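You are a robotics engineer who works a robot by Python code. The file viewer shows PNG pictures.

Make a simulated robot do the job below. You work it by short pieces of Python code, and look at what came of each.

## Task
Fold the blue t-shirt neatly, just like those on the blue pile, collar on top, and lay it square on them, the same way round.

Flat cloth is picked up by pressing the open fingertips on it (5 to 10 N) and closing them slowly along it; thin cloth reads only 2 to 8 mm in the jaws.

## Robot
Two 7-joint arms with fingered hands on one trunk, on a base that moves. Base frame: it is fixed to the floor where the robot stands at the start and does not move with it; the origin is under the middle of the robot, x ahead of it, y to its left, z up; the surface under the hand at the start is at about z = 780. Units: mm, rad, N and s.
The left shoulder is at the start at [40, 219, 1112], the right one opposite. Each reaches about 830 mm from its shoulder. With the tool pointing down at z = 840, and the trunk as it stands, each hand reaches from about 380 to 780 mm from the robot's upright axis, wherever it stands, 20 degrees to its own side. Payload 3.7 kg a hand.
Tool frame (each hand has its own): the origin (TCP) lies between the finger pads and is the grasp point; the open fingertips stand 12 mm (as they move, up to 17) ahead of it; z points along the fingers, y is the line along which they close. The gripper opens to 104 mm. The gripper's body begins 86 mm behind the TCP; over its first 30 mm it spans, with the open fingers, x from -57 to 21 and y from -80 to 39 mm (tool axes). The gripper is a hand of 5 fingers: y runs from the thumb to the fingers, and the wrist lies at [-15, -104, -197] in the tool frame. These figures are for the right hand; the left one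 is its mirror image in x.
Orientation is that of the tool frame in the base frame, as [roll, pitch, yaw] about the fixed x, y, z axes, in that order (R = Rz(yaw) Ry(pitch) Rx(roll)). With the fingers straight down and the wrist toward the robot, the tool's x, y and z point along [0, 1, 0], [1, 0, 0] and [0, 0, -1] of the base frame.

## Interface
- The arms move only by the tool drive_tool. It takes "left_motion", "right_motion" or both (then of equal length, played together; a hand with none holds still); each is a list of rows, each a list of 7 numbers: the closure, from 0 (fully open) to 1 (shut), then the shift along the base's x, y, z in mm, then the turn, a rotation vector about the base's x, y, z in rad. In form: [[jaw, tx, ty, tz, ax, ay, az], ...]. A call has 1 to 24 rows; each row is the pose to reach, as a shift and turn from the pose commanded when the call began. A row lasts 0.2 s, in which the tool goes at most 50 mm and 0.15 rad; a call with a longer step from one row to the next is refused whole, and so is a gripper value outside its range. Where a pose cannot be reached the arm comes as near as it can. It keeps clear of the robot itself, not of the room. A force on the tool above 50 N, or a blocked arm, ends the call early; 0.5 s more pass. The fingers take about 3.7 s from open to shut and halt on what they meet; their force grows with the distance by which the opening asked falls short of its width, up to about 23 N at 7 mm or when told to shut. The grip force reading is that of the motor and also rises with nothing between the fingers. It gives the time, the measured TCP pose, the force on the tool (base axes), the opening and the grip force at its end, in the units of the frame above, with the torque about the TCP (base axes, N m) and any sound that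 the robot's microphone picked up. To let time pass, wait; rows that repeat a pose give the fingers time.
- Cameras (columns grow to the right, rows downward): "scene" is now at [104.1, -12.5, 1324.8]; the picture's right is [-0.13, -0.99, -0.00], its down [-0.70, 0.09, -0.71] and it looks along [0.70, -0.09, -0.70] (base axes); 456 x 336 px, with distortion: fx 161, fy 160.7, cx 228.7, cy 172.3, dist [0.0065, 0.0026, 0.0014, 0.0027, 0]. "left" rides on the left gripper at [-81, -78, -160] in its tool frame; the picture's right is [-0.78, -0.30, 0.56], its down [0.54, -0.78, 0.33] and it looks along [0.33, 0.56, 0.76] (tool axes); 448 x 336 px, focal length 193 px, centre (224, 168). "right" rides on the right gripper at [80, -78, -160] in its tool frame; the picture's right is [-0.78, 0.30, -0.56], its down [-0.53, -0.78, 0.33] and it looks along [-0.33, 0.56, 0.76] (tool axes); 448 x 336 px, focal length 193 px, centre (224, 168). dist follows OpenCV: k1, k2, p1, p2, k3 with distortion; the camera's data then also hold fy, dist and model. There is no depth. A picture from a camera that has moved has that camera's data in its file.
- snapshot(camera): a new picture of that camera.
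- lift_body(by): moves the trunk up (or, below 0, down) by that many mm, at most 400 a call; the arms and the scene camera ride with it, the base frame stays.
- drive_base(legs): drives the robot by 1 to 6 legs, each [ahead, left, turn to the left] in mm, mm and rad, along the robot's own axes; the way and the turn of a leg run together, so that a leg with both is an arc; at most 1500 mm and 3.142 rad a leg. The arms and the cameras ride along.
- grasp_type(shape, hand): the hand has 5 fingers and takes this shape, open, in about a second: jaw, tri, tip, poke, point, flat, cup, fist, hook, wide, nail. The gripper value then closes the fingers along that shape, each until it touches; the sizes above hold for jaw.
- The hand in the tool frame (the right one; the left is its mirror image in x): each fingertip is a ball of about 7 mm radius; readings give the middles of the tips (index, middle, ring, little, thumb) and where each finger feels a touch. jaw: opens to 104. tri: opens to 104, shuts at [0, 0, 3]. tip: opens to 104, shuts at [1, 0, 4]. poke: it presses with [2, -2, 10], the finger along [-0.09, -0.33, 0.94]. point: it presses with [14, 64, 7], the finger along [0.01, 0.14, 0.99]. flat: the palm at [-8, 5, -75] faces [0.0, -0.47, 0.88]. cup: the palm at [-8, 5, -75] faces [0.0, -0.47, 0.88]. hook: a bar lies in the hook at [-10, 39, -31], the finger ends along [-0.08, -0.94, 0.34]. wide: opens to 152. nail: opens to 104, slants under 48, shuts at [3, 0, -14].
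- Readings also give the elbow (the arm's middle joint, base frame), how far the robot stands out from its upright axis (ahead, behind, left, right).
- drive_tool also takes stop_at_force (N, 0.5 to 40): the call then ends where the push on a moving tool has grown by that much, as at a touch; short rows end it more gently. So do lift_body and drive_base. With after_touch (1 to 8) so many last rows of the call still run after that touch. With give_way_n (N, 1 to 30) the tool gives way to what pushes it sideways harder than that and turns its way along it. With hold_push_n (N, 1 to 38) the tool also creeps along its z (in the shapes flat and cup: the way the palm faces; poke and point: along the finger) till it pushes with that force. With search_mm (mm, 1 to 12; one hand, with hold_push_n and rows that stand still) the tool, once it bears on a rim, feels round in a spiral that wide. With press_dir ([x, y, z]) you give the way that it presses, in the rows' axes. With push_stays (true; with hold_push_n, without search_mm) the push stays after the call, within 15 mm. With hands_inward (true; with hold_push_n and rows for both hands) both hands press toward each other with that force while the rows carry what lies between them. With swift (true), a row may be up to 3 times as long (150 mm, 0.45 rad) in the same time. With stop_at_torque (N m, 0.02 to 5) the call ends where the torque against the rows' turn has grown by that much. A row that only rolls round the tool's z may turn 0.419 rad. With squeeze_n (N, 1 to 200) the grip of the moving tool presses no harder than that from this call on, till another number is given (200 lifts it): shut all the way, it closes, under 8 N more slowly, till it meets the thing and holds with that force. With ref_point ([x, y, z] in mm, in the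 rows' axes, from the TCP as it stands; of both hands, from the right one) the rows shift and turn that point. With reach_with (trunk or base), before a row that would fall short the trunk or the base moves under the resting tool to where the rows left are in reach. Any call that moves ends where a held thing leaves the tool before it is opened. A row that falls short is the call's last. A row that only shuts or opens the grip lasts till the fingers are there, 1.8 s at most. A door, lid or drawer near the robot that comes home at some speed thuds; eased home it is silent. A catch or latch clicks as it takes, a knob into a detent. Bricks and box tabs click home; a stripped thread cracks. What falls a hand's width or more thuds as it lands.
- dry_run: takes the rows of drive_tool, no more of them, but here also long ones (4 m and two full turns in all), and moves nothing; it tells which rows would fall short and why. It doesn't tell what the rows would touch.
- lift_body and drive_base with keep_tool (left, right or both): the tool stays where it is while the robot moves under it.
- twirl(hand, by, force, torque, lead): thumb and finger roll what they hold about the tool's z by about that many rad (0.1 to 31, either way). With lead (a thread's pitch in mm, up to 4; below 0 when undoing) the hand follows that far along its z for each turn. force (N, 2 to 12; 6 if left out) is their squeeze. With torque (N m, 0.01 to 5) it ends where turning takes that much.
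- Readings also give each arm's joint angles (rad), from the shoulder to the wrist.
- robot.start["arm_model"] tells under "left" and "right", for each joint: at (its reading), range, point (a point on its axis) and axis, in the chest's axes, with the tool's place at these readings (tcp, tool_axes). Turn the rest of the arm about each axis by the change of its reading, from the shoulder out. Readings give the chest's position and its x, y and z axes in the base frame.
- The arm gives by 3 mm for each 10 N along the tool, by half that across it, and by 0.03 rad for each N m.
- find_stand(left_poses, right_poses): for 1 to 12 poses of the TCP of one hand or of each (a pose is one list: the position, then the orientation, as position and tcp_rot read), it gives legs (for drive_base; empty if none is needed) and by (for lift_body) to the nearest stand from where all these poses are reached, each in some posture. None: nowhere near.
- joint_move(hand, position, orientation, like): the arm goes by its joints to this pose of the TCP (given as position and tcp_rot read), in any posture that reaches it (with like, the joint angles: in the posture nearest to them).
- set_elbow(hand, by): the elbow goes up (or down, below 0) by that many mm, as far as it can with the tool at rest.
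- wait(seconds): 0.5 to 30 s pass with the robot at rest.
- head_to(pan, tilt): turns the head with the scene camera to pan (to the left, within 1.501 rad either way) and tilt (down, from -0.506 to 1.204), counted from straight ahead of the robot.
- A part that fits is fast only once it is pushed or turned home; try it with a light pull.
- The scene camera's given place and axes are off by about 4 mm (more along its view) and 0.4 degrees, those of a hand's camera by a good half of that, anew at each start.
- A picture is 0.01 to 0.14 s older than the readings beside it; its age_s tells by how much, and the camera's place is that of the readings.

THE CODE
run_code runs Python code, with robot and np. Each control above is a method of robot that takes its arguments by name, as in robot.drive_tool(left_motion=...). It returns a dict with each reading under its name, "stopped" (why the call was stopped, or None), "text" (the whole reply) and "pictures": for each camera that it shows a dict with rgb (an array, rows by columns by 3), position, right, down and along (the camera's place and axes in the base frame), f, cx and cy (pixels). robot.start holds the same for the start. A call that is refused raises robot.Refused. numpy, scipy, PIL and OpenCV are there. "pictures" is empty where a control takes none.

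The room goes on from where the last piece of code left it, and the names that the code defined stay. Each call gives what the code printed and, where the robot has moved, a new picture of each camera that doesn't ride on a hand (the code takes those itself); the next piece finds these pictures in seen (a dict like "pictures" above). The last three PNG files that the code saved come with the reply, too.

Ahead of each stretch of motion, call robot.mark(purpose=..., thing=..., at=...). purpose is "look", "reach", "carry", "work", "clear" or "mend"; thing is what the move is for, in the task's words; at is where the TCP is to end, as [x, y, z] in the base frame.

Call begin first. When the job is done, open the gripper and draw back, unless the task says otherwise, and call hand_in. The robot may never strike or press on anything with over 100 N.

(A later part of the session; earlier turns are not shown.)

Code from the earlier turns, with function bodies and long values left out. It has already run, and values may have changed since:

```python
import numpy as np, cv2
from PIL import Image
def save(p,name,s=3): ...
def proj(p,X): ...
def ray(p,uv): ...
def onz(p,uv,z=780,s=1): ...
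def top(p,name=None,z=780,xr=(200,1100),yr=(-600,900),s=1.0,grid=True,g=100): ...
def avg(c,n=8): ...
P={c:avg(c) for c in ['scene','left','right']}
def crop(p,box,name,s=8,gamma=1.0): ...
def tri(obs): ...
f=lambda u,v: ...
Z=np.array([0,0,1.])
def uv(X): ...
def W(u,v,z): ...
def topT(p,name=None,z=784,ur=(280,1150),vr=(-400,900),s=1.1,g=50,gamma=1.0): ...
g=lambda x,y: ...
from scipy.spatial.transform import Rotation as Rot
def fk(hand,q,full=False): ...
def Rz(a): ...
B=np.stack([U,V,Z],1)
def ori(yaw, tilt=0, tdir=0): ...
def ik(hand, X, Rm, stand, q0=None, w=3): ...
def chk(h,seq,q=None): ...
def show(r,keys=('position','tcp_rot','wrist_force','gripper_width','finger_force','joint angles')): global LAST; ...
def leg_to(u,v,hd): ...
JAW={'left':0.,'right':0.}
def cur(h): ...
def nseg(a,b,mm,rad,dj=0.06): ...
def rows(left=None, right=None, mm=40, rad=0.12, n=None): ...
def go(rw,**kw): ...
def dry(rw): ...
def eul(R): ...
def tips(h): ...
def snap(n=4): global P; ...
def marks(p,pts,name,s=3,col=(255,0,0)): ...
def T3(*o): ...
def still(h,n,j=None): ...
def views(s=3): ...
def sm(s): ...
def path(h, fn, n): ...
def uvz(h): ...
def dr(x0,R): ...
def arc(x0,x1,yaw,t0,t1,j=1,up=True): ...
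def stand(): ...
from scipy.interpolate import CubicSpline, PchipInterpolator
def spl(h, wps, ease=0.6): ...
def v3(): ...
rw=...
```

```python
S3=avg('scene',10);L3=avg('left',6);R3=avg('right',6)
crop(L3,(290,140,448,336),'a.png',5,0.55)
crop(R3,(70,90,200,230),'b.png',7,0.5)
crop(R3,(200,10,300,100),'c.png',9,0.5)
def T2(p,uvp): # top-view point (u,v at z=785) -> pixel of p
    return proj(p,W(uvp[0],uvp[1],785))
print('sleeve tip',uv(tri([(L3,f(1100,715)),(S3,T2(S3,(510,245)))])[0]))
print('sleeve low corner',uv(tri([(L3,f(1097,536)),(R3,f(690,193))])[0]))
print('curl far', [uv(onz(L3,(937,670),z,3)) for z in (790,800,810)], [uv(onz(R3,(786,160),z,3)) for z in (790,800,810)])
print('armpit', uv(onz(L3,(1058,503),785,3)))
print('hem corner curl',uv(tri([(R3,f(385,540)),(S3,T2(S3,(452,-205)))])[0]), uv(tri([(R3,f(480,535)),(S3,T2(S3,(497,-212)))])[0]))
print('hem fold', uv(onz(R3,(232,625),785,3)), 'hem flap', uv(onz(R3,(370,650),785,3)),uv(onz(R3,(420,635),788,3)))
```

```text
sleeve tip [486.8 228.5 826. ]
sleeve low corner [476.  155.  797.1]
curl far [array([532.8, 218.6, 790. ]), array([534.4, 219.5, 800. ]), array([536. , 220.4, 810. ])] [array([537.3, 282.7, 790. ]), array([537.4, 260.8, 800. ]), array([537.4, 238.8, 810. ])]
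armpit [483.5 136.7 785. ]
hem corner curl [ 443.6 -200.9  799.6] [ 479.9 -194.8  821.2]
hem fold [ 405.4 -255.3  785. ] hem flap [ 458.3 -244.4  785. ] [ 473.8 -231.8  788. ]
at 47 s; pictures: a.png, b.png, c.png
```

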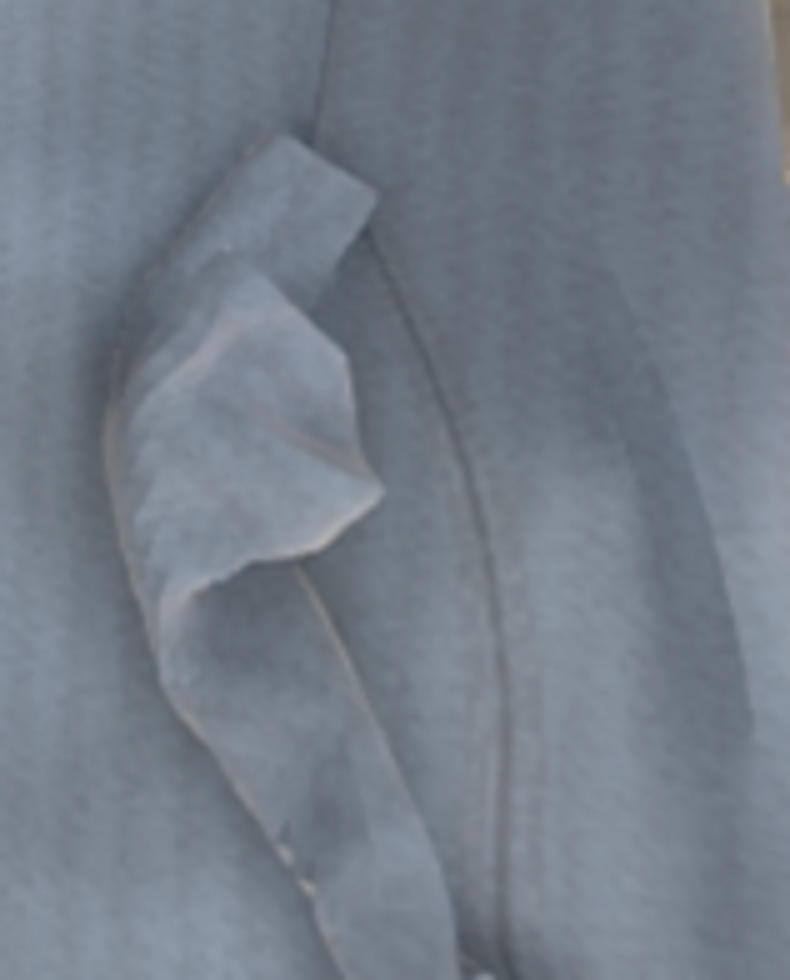

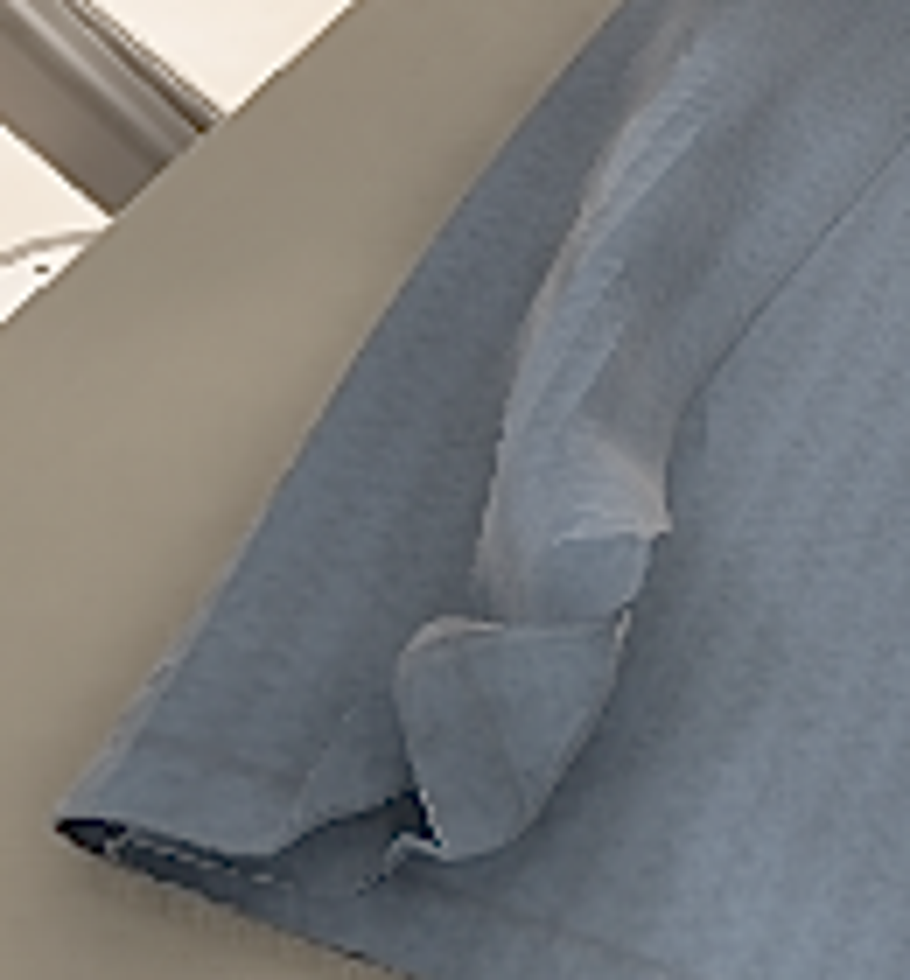

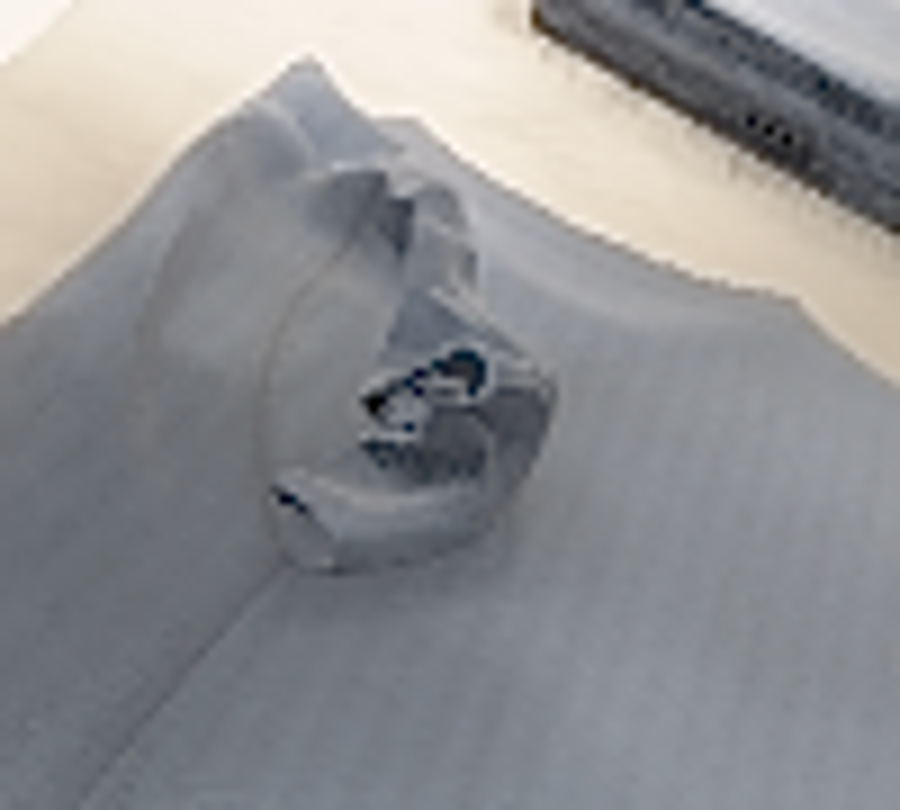

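```python
def oriS(yaw,t=3,roll=0):
    # level hand, finger side raised by t deg; roll about the closing axis
    return ori(yaw,t,yaw)@Rot.from_rotvec([0,np.radians(roll),0]).as_matrix()
def wp_path(h,wps,n,ease=0.5):
    # wps: (jaw,(u,v,z),R), smooth path from the present pose
    p0,r0=cur(h)
    A=np.array([[JAW[h],*uvz(h),0,0,0]]+[[j,*x,*Rot.from_matrix(R@r0.T).as_rotvec()] for j,x,R in wps])
    cs=PchipInterpolator(np.linspace(0,1,len(A)),A)
    def fn(s):
        a=cs(sm(s)*ease+s*(1-ease)); return float(np.clip(a[0],0,1)),a[1:4],Rot.from_rotvec(a[4:]).as_matrix()@r0
    return path(h,fn,n)
RLs=oriS(0);RRs=oriS(-12)
rw={'left_motion':wp_path('left',[(0.7,(520,218,890),ori(-25,-5)),(0.93,(455,215,850),RLs),(0.93,(455,215,806),RLs)],20),
    'right_motion':wp_path('right',[(0.7,(490,-208,885),ori(35,-5)),(0.95,(428,-200,850),RRs),(0.95,(428,-200,808),RRs)],20)}
try: dry(rw)
except Exception as e: print(e)
```

```text
20 rows: left hand would fall short: row 11, 12, 13, 14, 15, 16, 17 (row 11: joint 4 at its end (1 is at the shoulder); short by 5.0 mm and 0.017 rad; another posture of the arm reaches the last pose; with reach_with the robot looks for a place from which the rows are in reach)
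right hand would fall short: row 10, 11, 12, 13, 14, 15, 16, 17, 18, 19, 20 (row 10: joint 4 at its end (1 is at the shoulder); short by 11.0 mm and 0.122 rad; the last pose is in reach with the trunk moved by 50.0 mm; with reach_with the robot looks for a place from which the rows are in reach)
left fingertips at the last pose, as now bent (base frame): [[532.0, 54.0, 803.0], [537.0, 70.0, 804.0], [543.0, 86.0, 807.0], [548.0, 100.0, 820.0], [462.0, 82.0, 800.0]]
right fingertips at the last pose, as now bent (base frame): [[385.0, -331.0, 806.0], [377.0, -345.0, 806.0], [368.0, -360.0, 809.0], [362.0, -374.0, 822.0], [317.0, -299.0, 803.0]]
at 47 s; pictures: scene
```

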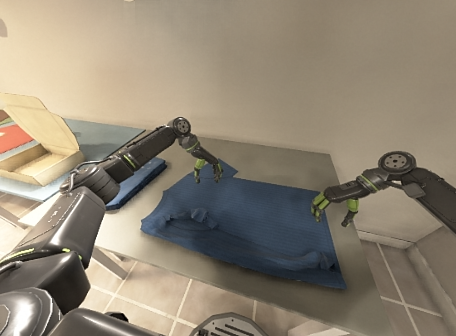

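```python
robot.mark(purpose='mend',thing='blue t-shirt (smooth the curled sleeve and hem corner)',at=W(455,215,806).tolist())
r=robot.drive_base(legs=[leg_to(39,-4,0)]);show(r)
rw={'left_motion':wp_path('left',[(0.72,(495,218,875),ori(-25,-5)),(0.93,(455,215,848),RLs),(0.93,(455,215,808),RLs)],18),
    'right_motion':wp_path('right',[(0.72,(455,-208,872),ori(35,-5)),(0.95,(426,-200,848),RRs),(0.95,(426,-200,812),RRs)],18)}
d=robot.dry_run(**rw);print(d['text'])
if 'every row' in d['text']:
    r=go(rw);v3()
    print([uv(t) for t in tips('left')],[uv(t) for t in tips('right')])
```

```text
t 48.9 stopped None
  left uvz [565.2 220.6 880. ] tcp_rot=[-2.948, 0.299, 0.289] wrist_force=[0.3, -0.2, -0.3] gripper_width=60.3 finger_force=0.0 joint angles=[1.244, 0.726, -1.082, 1.223, 1.724, -1.485, -0.483]
  right uvz [ 499.5 -216.6  875. ] tcp_rot=[-3.138, -0.349, 2.844] wrist_force=[0.8, -0.1, -0.5] gripper_width=58.9 finger_force=0.0 joint angles=[1.187, 0.763, -1.091, 1.286, 1.967, -1.651, -0.944]
  base uv [37.7 -5.6] hd 0.2 chest z 1111.6
every row is in reach
left fingertips at the last pose, as now bent (base frame): [[532.0, 54.0, 806.0], [537.0, 70.0, 806.0], [542.0, 86.0, 809.0], [548.0, 100.0, 822.0], [462.0, 82.0, 803.0]]
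right fingertips at the last pose, as now bent (base frame): [[384.0, -330.0, 810.0], [375.0, -345.0, 810.0], [367.0, -360.0, 813.0], [361.0, -373.0, 826.0], [315.0, -299.0, 807.0]]
Traceback (most recent call last):
  File "code28", line 8, in <module>
    r=go(rw);v3()
  File "code8", line 23, in go
    r=robot.drive_tool(**rw,**kw)
Refused: row 4 steps farther than a row can; nothing moved
at 49 s; pictures: scene
```

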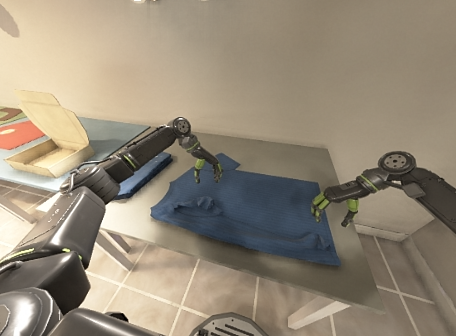

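```python
def steps(rw):
    out=[]
    for k,o in rw.items():
        A=np.vstack([np.zeros(7),np.array(o)])
        out.append((np.linalg.norm(np.diff(A[:,1:4],axis=0),axis=1).max(),max((Rot.from_rotvec(A[i+1,4:])*Rot.from_rotvec(A[i,4:]).inv()).magnitude() for i in range(len(A)-1))))
    return np.max(out,0)
def auto(left=None,right=None,nmin=3,mm=42,rad=0.145,ease=0.4):
    for n in range(nmin,25):
        rw={}
        if left: rw['left_motion']=wp_path('left',left,n,ease)
        if right: rw['right_motion']=wp_path('right',right,n,ease)
        s=steps(rw)
        if s[0]<mm and s[1]<rad: return rw
    raise ValueError('too long %s'%s)
def safe(rw,**kw):
    d=robot.dry_run(**rw)
    if 'every row' not in d['text']: print(d['text']); raise RuntimeError('not in reach')
    return go(rw,**kw)
rw=auto(left=[(0.65,(510,218,878),ori(-35,-10)),(0.85,(468,215,862),ori(-14,-2)),(0.93,(455,215,838),RLs),(0.93,(455,215,808),RLs)],
        right=[(0.65,(470,-210,874),ori(55,-10)),(0.85,(440,-203,862),ori(20,-2)),(0.95,(426,-200,840),ori(-8,2)),(0.95,(426,-200,812),RRs)])
r=safe(rw);v3()
print([uv(t) for t in tips('left')],[uv(t) for t in tips('right')])
```

```text
t 53.6 stopped None
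  left uvz [455.2 214.4 807.8] tcp_rot=[3.089, -0.002, 1.27] wrist_force=[0.5, -0.2, -0.3] gripper_width=6.2 finger_force=0.0 joint angles=[0.852, 1.091, -1.216, 2.311, 0.482, -1.309, 1.255]
  right uvz [ 425.6 -199.6  811.6] tcp_rot=[3.094, 0.0, 1.059] wrist_force=[0.1, -0.2, 0.1] gripper_width=5.1 finger_force=0.0 joint angles=[0.834, 0.972, -1.241, 2.409, 0.391, -1.63, 1.503]
  base uv [37.9 -5.7] hd 0.2 chest z 1112.3
  >> ["left joints allow a turn about the tool's z of: [4.189, -1.571]", "right joints allow a turn about the tool's z of: [1.222, -4.538]"]
[array([466.2, 207.9, 803.6]), array([465.5, 224.8, 804.9]), array([467.2, 242.3, 808. ]), array([468. , 256.8, 820.8]), array([444.7, 214. , 804. ])] [array([ 436.2, -195.4,  807.2]), array([ 433.5, -212.4,  808.4]), array([ 429.1, -229. ,  811. ]), array([ 428.4, -244. ,  823.6]), array([ 414.7, -197.1,  808.7])]
at 54 s; pictures: scene, c.png, left.png, right.png
```

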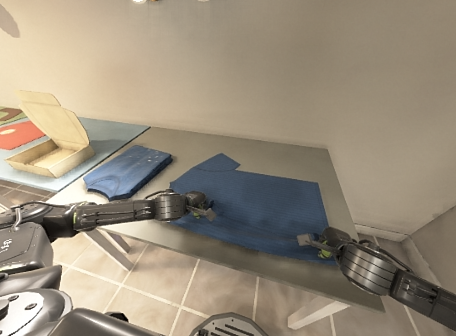

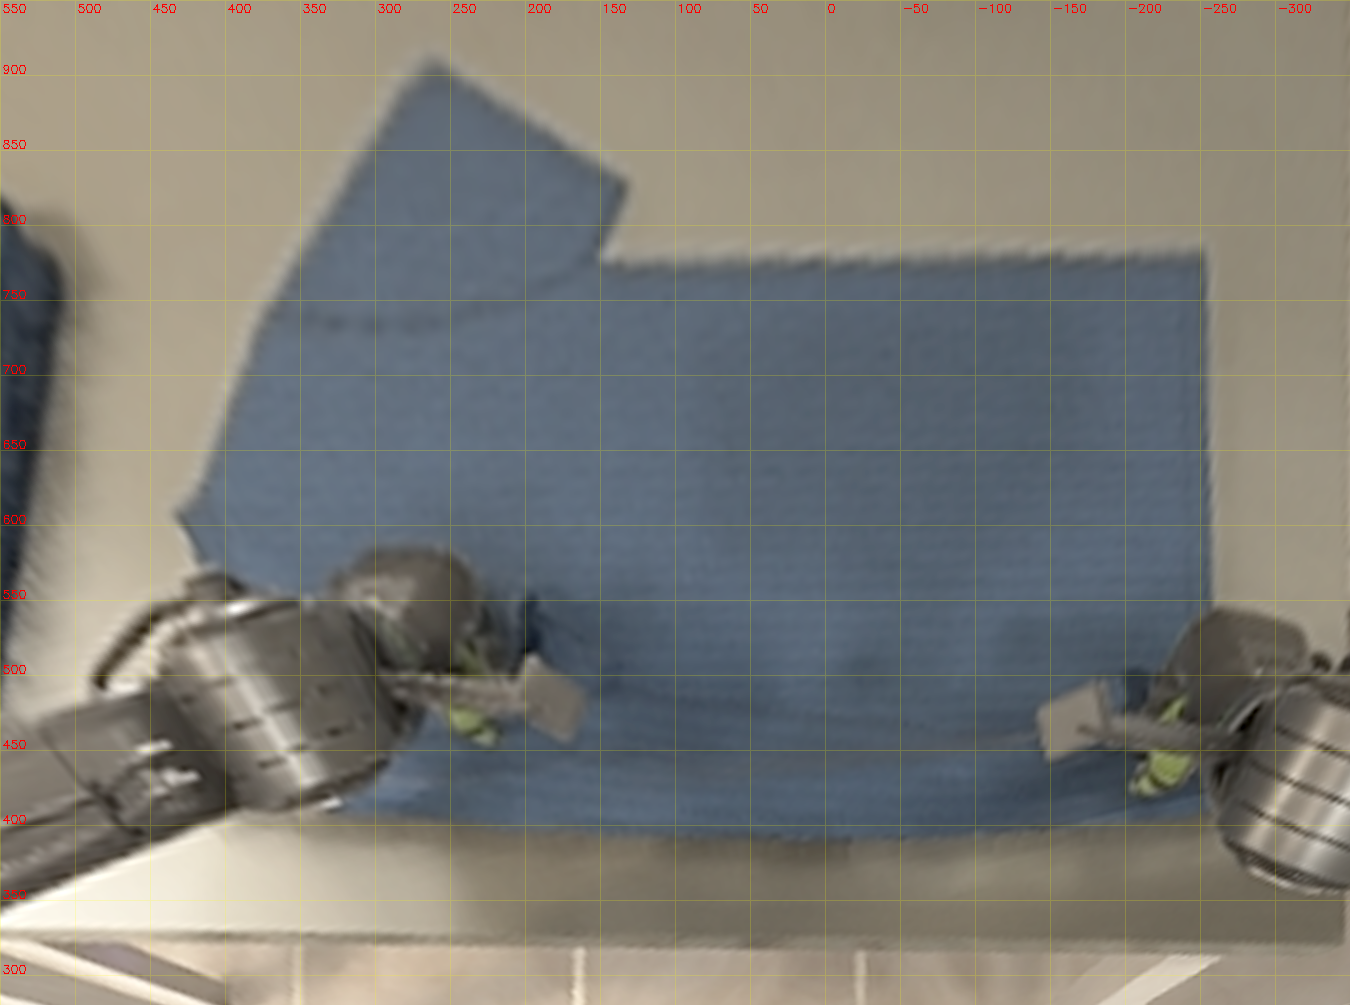

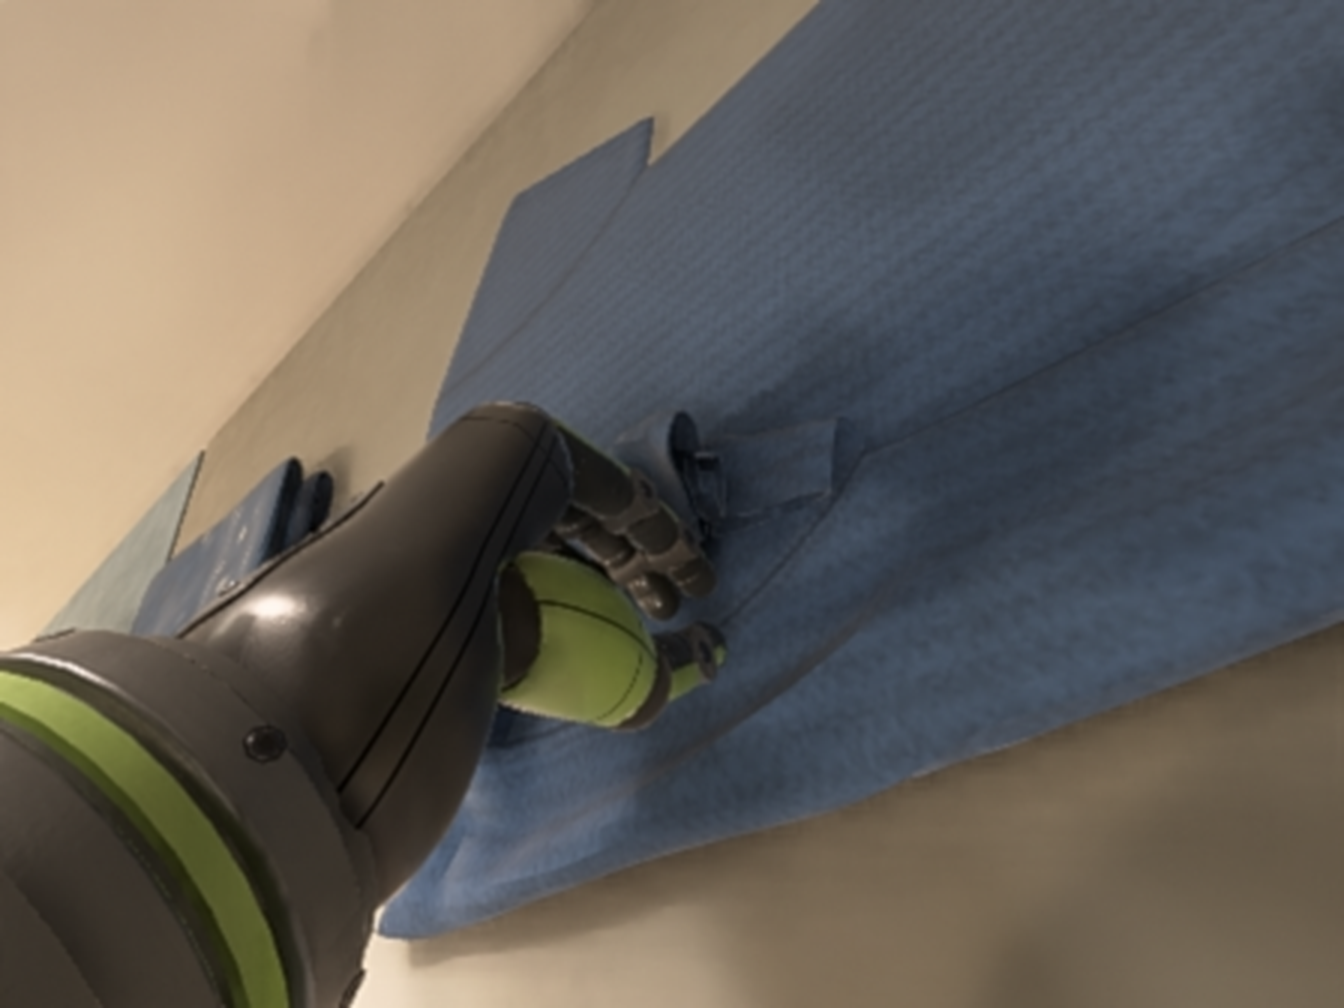

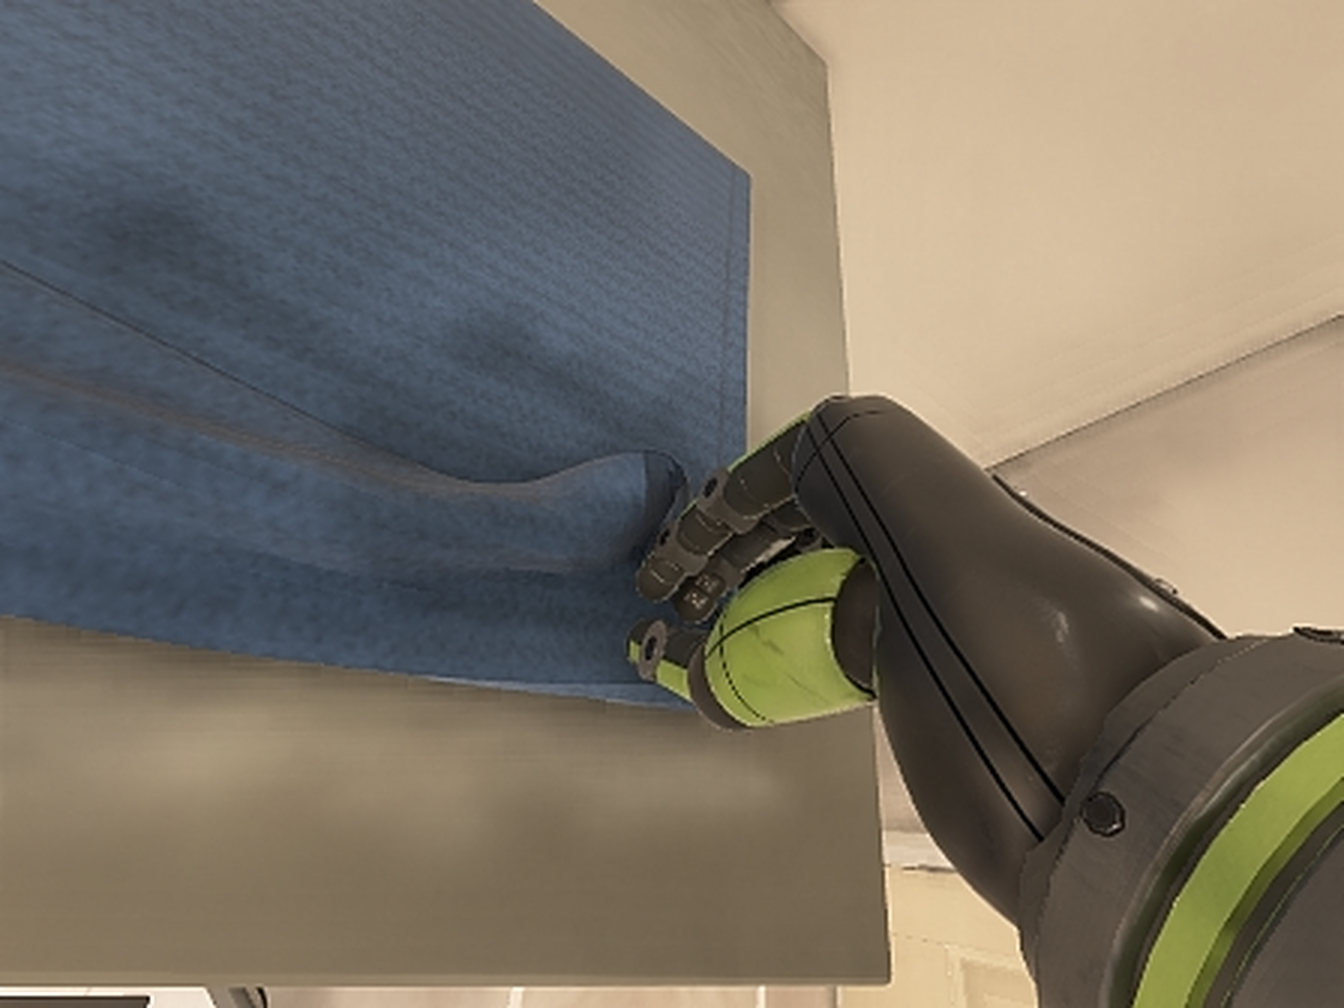

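```python
def dirv(yaw): return np.array([np.cos(np.radians(yaw)),np.sin(np.radians(yaw)),0])
l0,r0=uvz('left'),uvz('right')
rw=auto(left=[(0.82,l0*[1,1,0]+6*dirv(0)+[0,0,797],RLs)],right=[(0.82,r0*[1,1,0]+7*dirv(-12)+[0,0,797],RRs)],nmin=3)
r=go(rw)
r=go({'left_motion':still('left',4),'right_motion':still('right',4)},hold_push_n=4,press_dir=[0,0,-1])
print(r['left_ft_torque'],r['right_ft_torque'],[uv(t) for t in tips('left')],[uv(t) for t in tips('right')])
def spread(j0,j1,yaw,n,dz=1.0):
    d=B@dirv(yaw); L=(j0-j1)*52
    return [[float(j0+(j1-j0)*(i+1)/n),*map(float,(d*L+Z*dz)*(i+1)/n),0,0,0] for i in range(n)]
r=go({'left_motion':spread(0.82,0,0,17),'right_motion':spread(0.82,0,-12,17)})
print(r['left_ft_torque'],r['right_ft_torque'],[uv(t) for t in tips('left')],[uv(t) for t in tips('right')])
v3()
```

```text
t 54.5 stopped None
  left uvz [460.9 214.9 797.2] tcp_rot=[3.091, -0.002, 1.272] wrist_force=[0.4, -0.1, 0.0] gripper_width=16.8 finger_force=0.1 joint angles=[0.838, 1.077, -1.223, 2.274, 0.463, -1.285, 1.25]
  right uvz [ 432.7 -201.7  797.2] tcp_rot=[3.084, 0.004, 1.061] wrist_force=[-0.3, -0.4, 0.6] gripper_width=17.9 finger_force=0.0 joint angles=[0.834, 0.972, -1.283, 2.37, 0.347, -1.587, 1.513]
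  base uv [37.9 -5.7] hd 0.2 chest z 1111.4
  >> ["left joints allow a turn about the tool's z of: [4.189, -1.745]", "right joints allow a turn about the tool's z of: [1.222, -4.538]"]
t 55.8 stopped None
  left uvz [461.1 214.4 794.8] tcp_rot=[3.089, -0.002, 1.271] wrist_force=[-0.1, 0.0, 4.1] gripper_width=18.2 finger_force=0.1 joint angles=[0.833, 1.073, -1.225, 2.269, 0.454, -1.279, 1.251]
  right uvz [ 432.5 -201.6  794.6] tcp_rot=[3.084, 0.004, 1.061] wrist_force=[0.2, 0.3, 2.4] gripper_width=19.3 finger_force=0.1 joint angles=[0.827, 0.97, -1.286, 2.363, 0.339, -1.58, 1.513]
  base uv [37.9 -5.7] hd 0.2 chest z 1111.6
  >> ["left joints allow a turn about the tool's z of: [4.189, -1.745]", "right joints allow a turn about the tool's z of: [0.524, -4.538]"]
[0.05, 0.12, 0.0] [0.02, 0.02, 0.01] [array([477.3, 208.9, 791.4]), array([476.9, 225.3, 791.4]), array([478.6, 242.5, 794.4]), array([479.5, 257.8, 807.9]), array([444.5, 213.7, 791.1])] [array([ 449.6, -199.7,  791.6]), array([ 446.8, -215.9,  791.2]), array([ 442.6, -232.7,  794.7]), array([ 441.1, -247.5,  808. ]), array([ 416.3, -198.5,  791. ])]
t 59.7 stopped None
  left uvz [503.9 214.2 794.3] tcp_rot=[3.093, -0.002, 1.271] wrist_force=[-0.2, -0.1, 0.6] gripper_width=93.6 finger_force=0.0 joint angles=[0.88, 0.998, -1.203, 2.121, 0.517, -1.241, 1.166]
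  right uvz [ 474.1 -209.9  794.8] tcp_rot=[3.084, 0.004, 1.061] wrist_force=[0.1, -0.3, 1.3] gripper_width=101.2 finger_force=0.0 joint angles=[0.866, 0.951, -1.246, 2.231, 0.401, -1.496, 1.433]
  base uv [37.9 -5.7] hd 0.2 chest z 1111.5
  >> ["left joints allow a turn about the tool's z of: [3.84, -1.92]", "right joints allow a turn about the tool's z of: [1.571, -4.363]"]
[0.04, 0.06, 0.01] [0.07, 0.06, 0.01] [array([563.3, 208.7, 794.1]), array([562.7, 225.2, 793.8]), array([562.8, 242.2, 796.8]), array([556.4, 256. , 815.6]), array([442.6, 213.5, 791.6])] [array([ 532.1, -216.5,  794.8]), array([ 528.1, -233.7,  794.2]), array([ 526.8, -249.5,  797. ]), array([ 520.4, -263.4,  817.6]), array([ 415.3, -197.2,  790.3])]
at 60 s; pictures: scene, c.png, left.png, right.png
```

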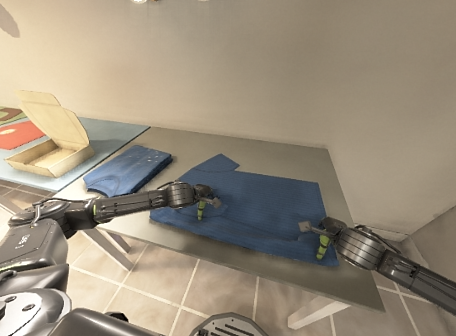

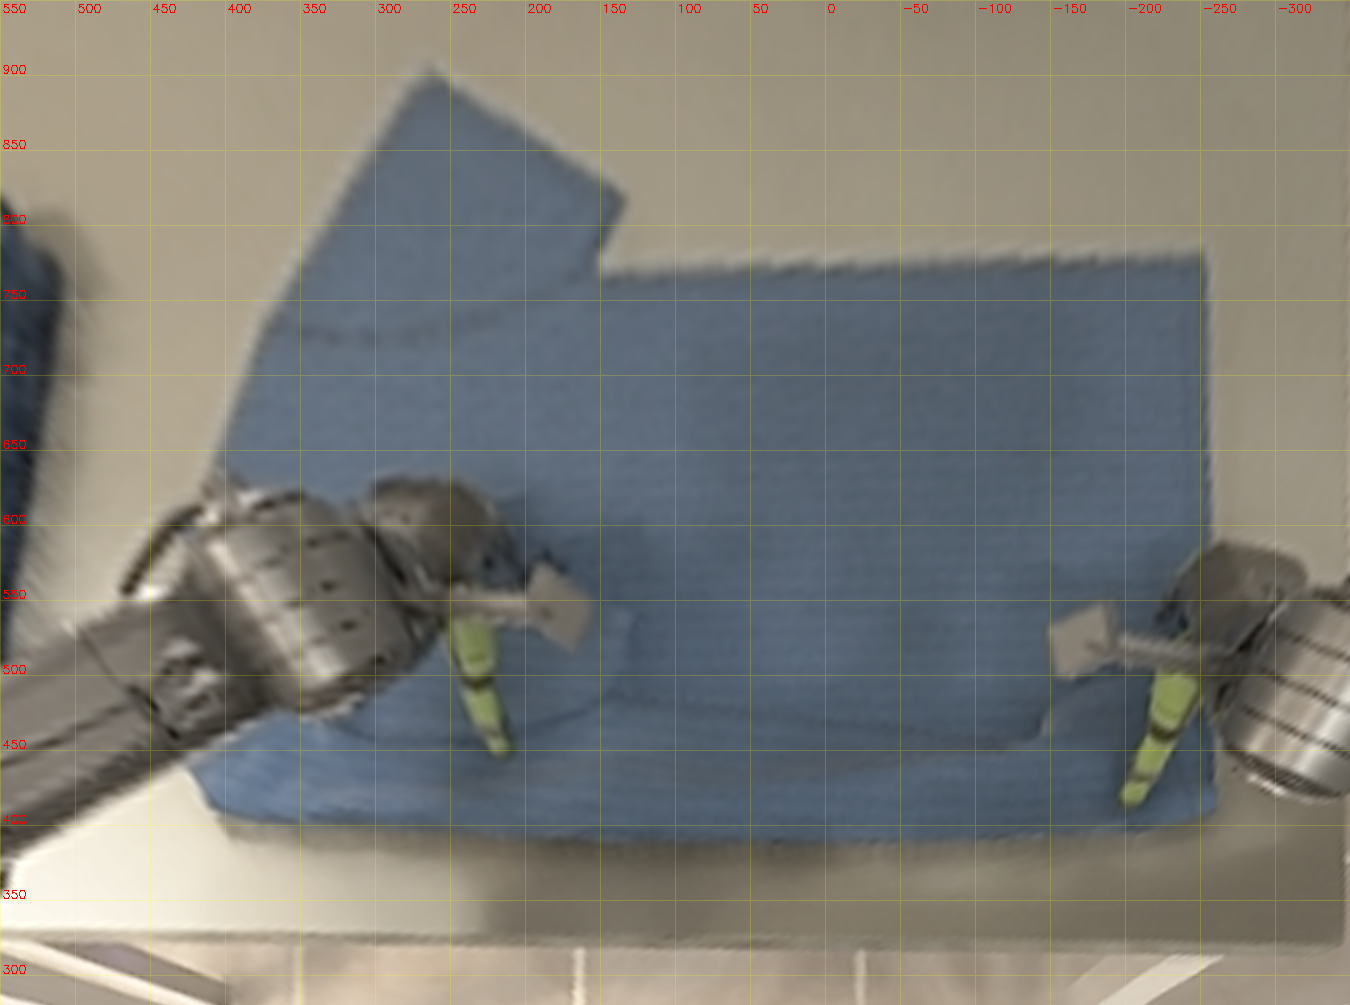

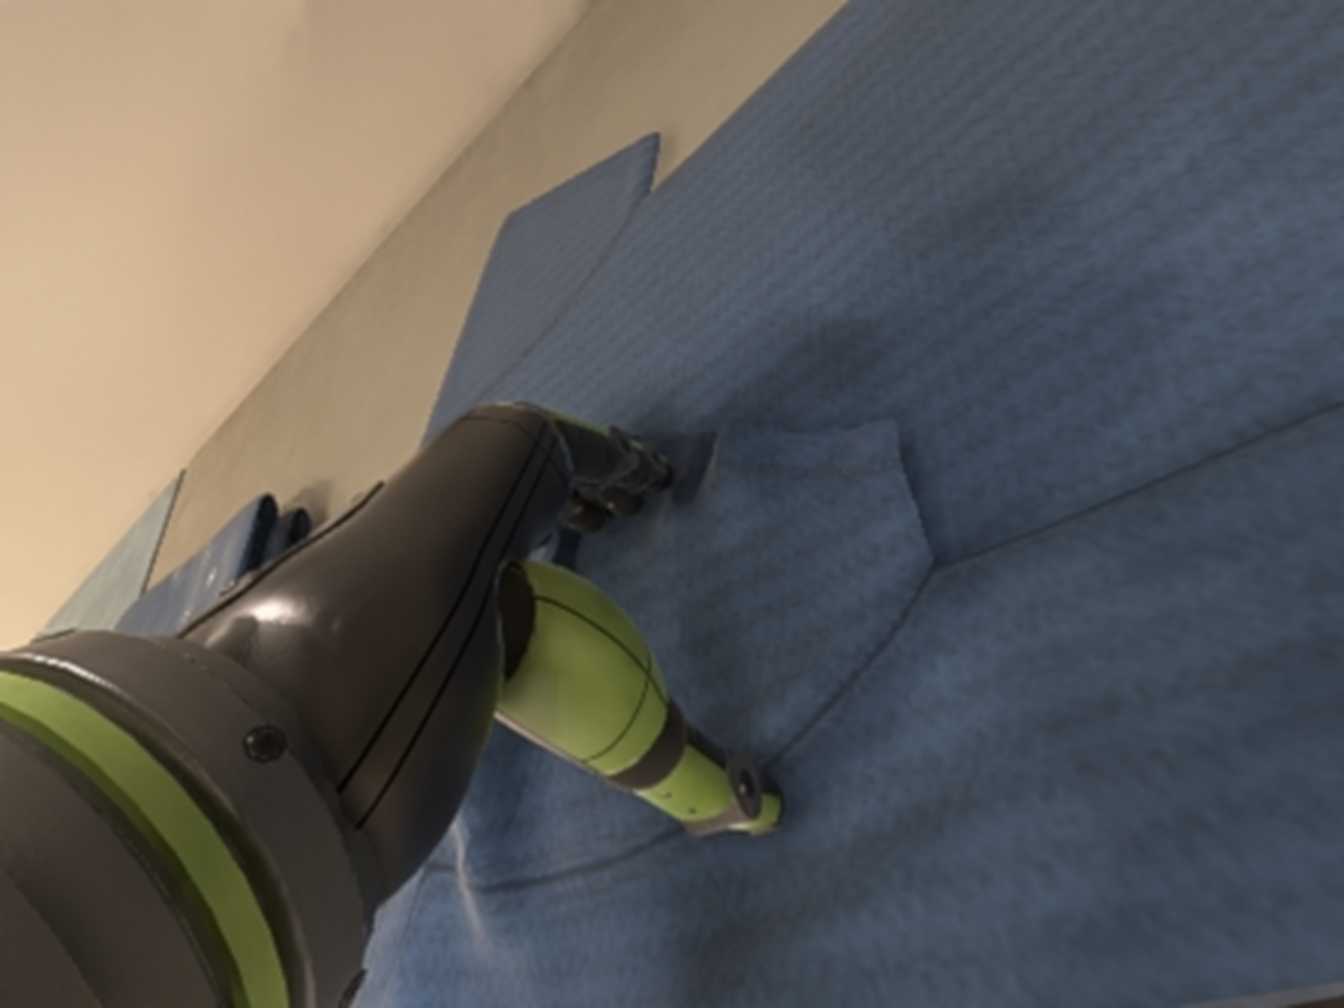

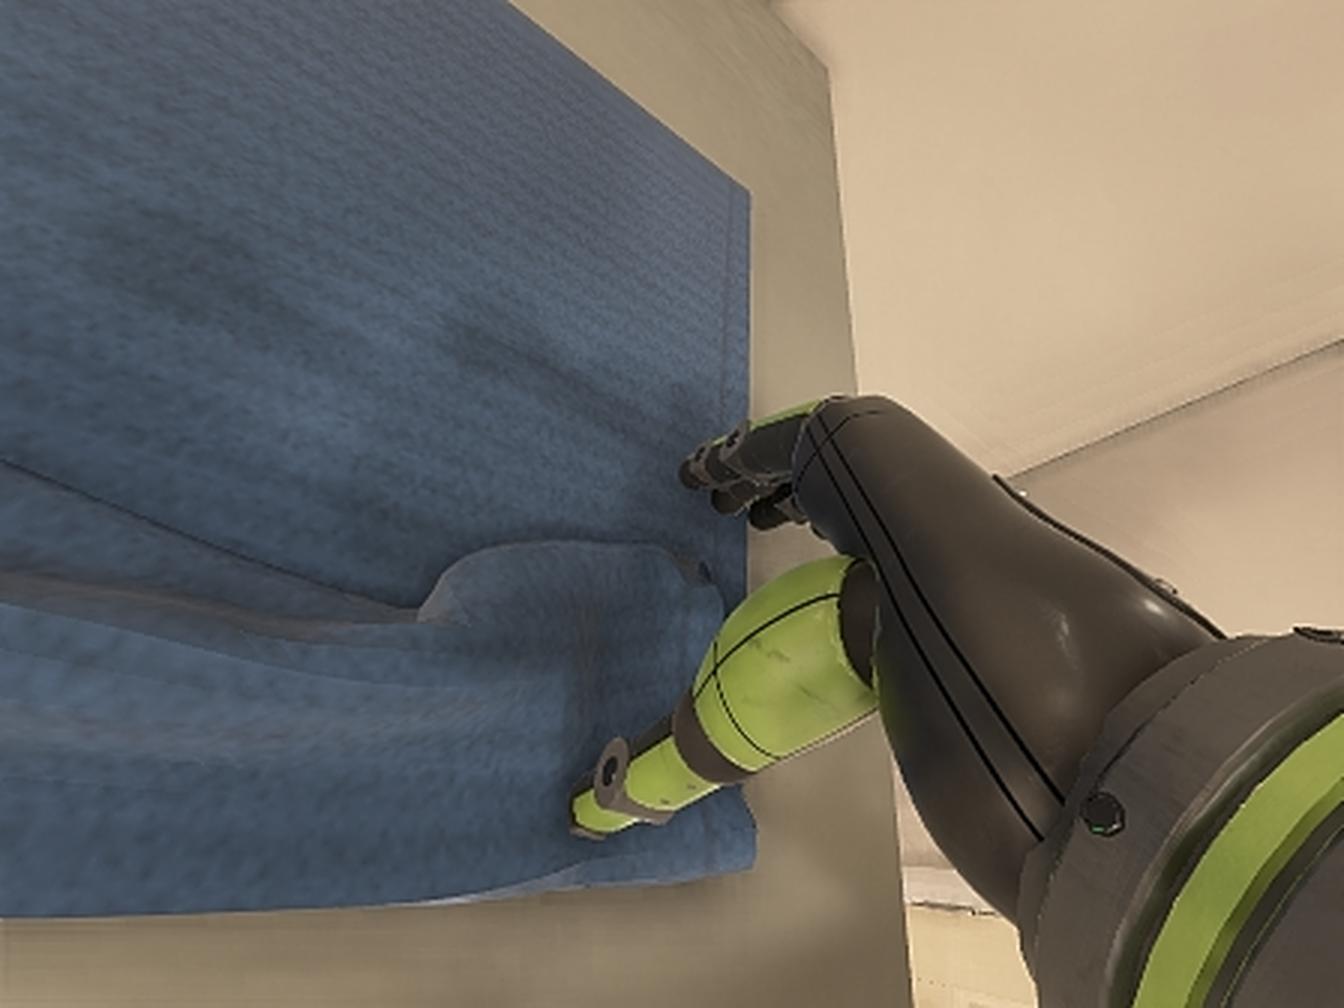

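```python
l0,r0=uvz('left'),uvz('right')
Rl2=oriS(0,-3)
rw=auto(left=[(0,l0+[3,0,6.5],Rl2),(0,l0+[35,4,6.5],Rl2),(0,l0+[70,10,6.5],Rl2),(0,l0+[92,12,45],Rl2)],
        right=[(0,r0+[0,0,12],RRs),(0.2,r0+[-10,15,40],oriS(-8)),(0.45,r0+[-20,50,58],oriS(-4)),(0.65,r0+[-25,90,62],oriS(0))],nmin=14)
robot.mark(purpose='mend',thing='blue t-shirt (smooth the sleeve)',at=W(*(l0+[92,12,45])).tolist())
r=safe(rw);v3()
```

```text
t 63.5 stopped None
  left uvz [595.3 227.1 839.2] tcp_rot=[-3.095, 0.001, 1.271] wrist_force=[-0.2, -0.3, -0.1] gripper_width=99.4 finger_force=0.1 joint angles=[1.105, 0.838, -1.155, 1.735, 0.833, -1.265, 0.862]
  right uvz [ 449.5 -120.   856.6] tcp_rot=[3.093, -0.002, 1.272] wrist_force=[0.0, -0.3, 0.1] gripper_width=35.9 finger_force=0.0 joint angles=[1.014, 0.737, -1.232, 2.342, 0.536, -1.703, 1.361]
  base uv [37.9 -5.7] hd 0.2 chest z 1112.0
  >> ["left joints allow a turn about the tool's z of: [2.094, -2.443]", "right joints allow a turn about the tool's z of: [1.396, -4.363]"]
at 64 s; pictures: scene, c.png, left.png, right.png
```

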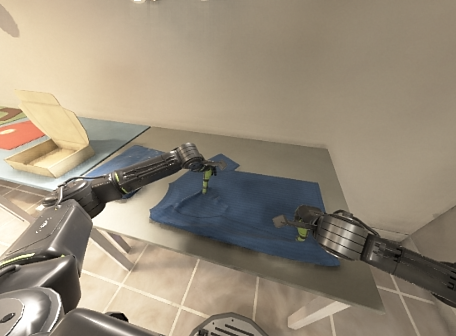

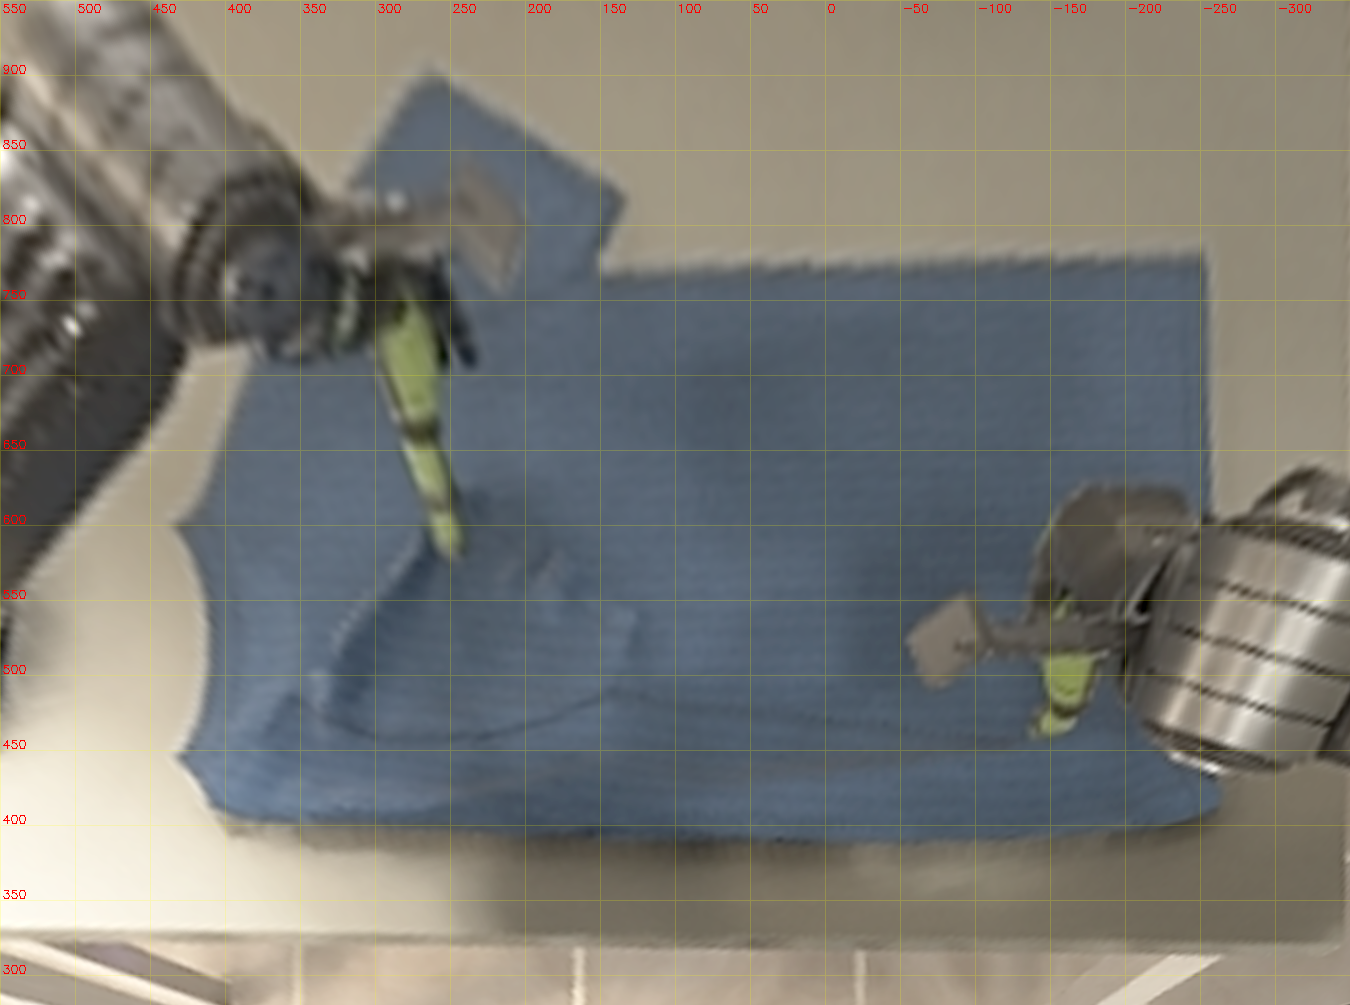

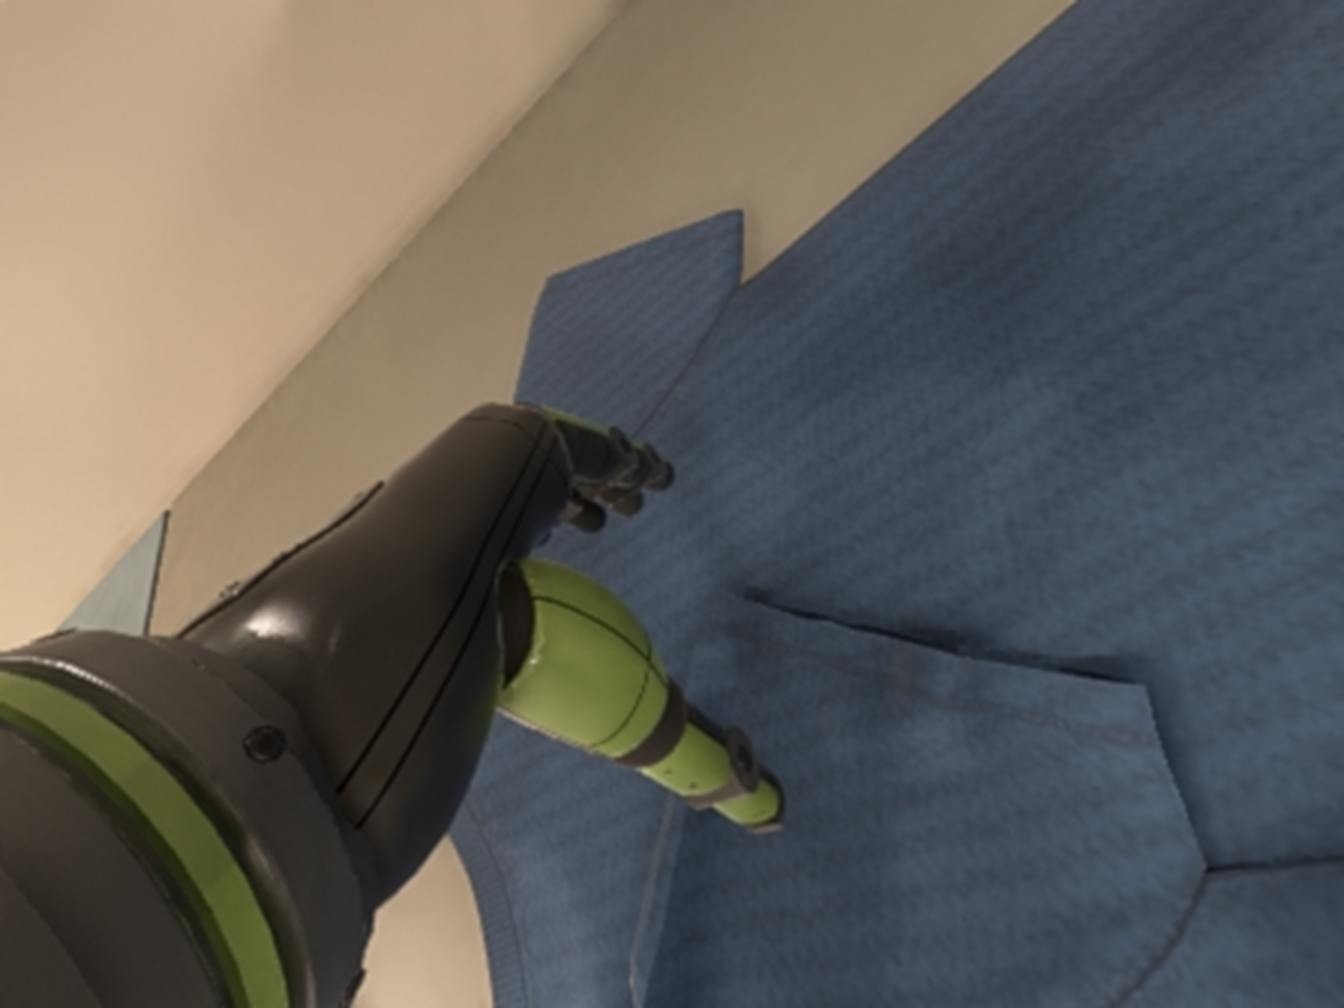

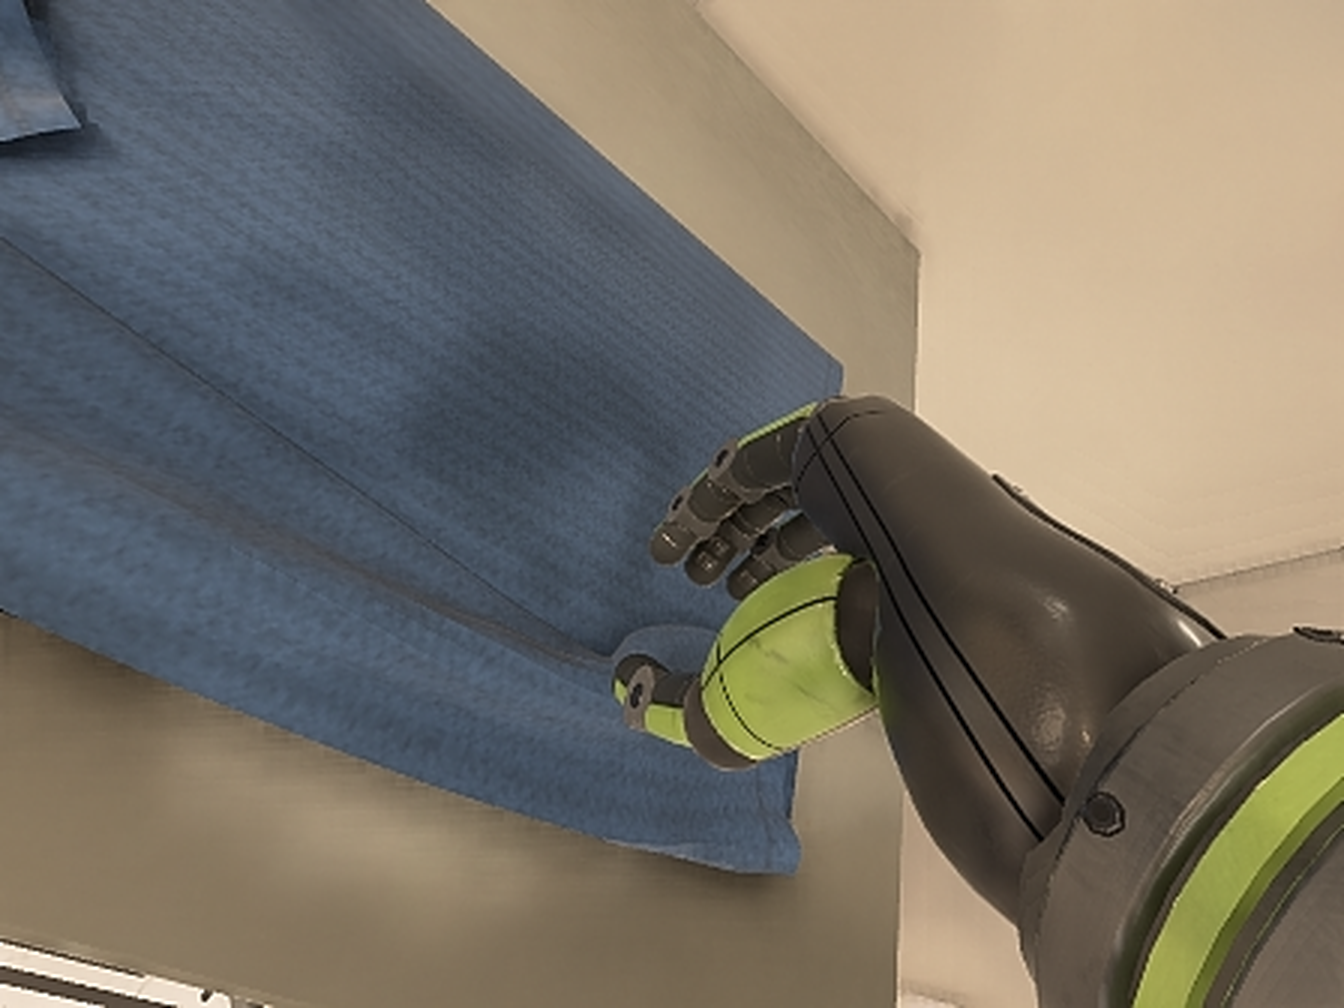

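```python
S3=avg('scene',10);L3=avg('left',6);R3=avg('right',8)
def enh(a):
    a=a.astype(float).mean(2); lo,hi=np.percentile(a,[2,85]); return (np.clip((a-lo)/(hi-lo),0,1)*255).astype(np.uint8)
Image.fromarray(enh(topT(R3,z=788,ur=(370,560),vr=(-280,160),s=3,g=0))).save('a.png')
Image.fromarray(enh(topT(S3,z=788,ur=(370,680),vr=(-280,450),s=2,g=0))).save('b.png')
crop(L3,(130,170,420,336),'c.png',5,0.6)
```

```text
at 64 s; pictures: a.png, b.png, c.png
```

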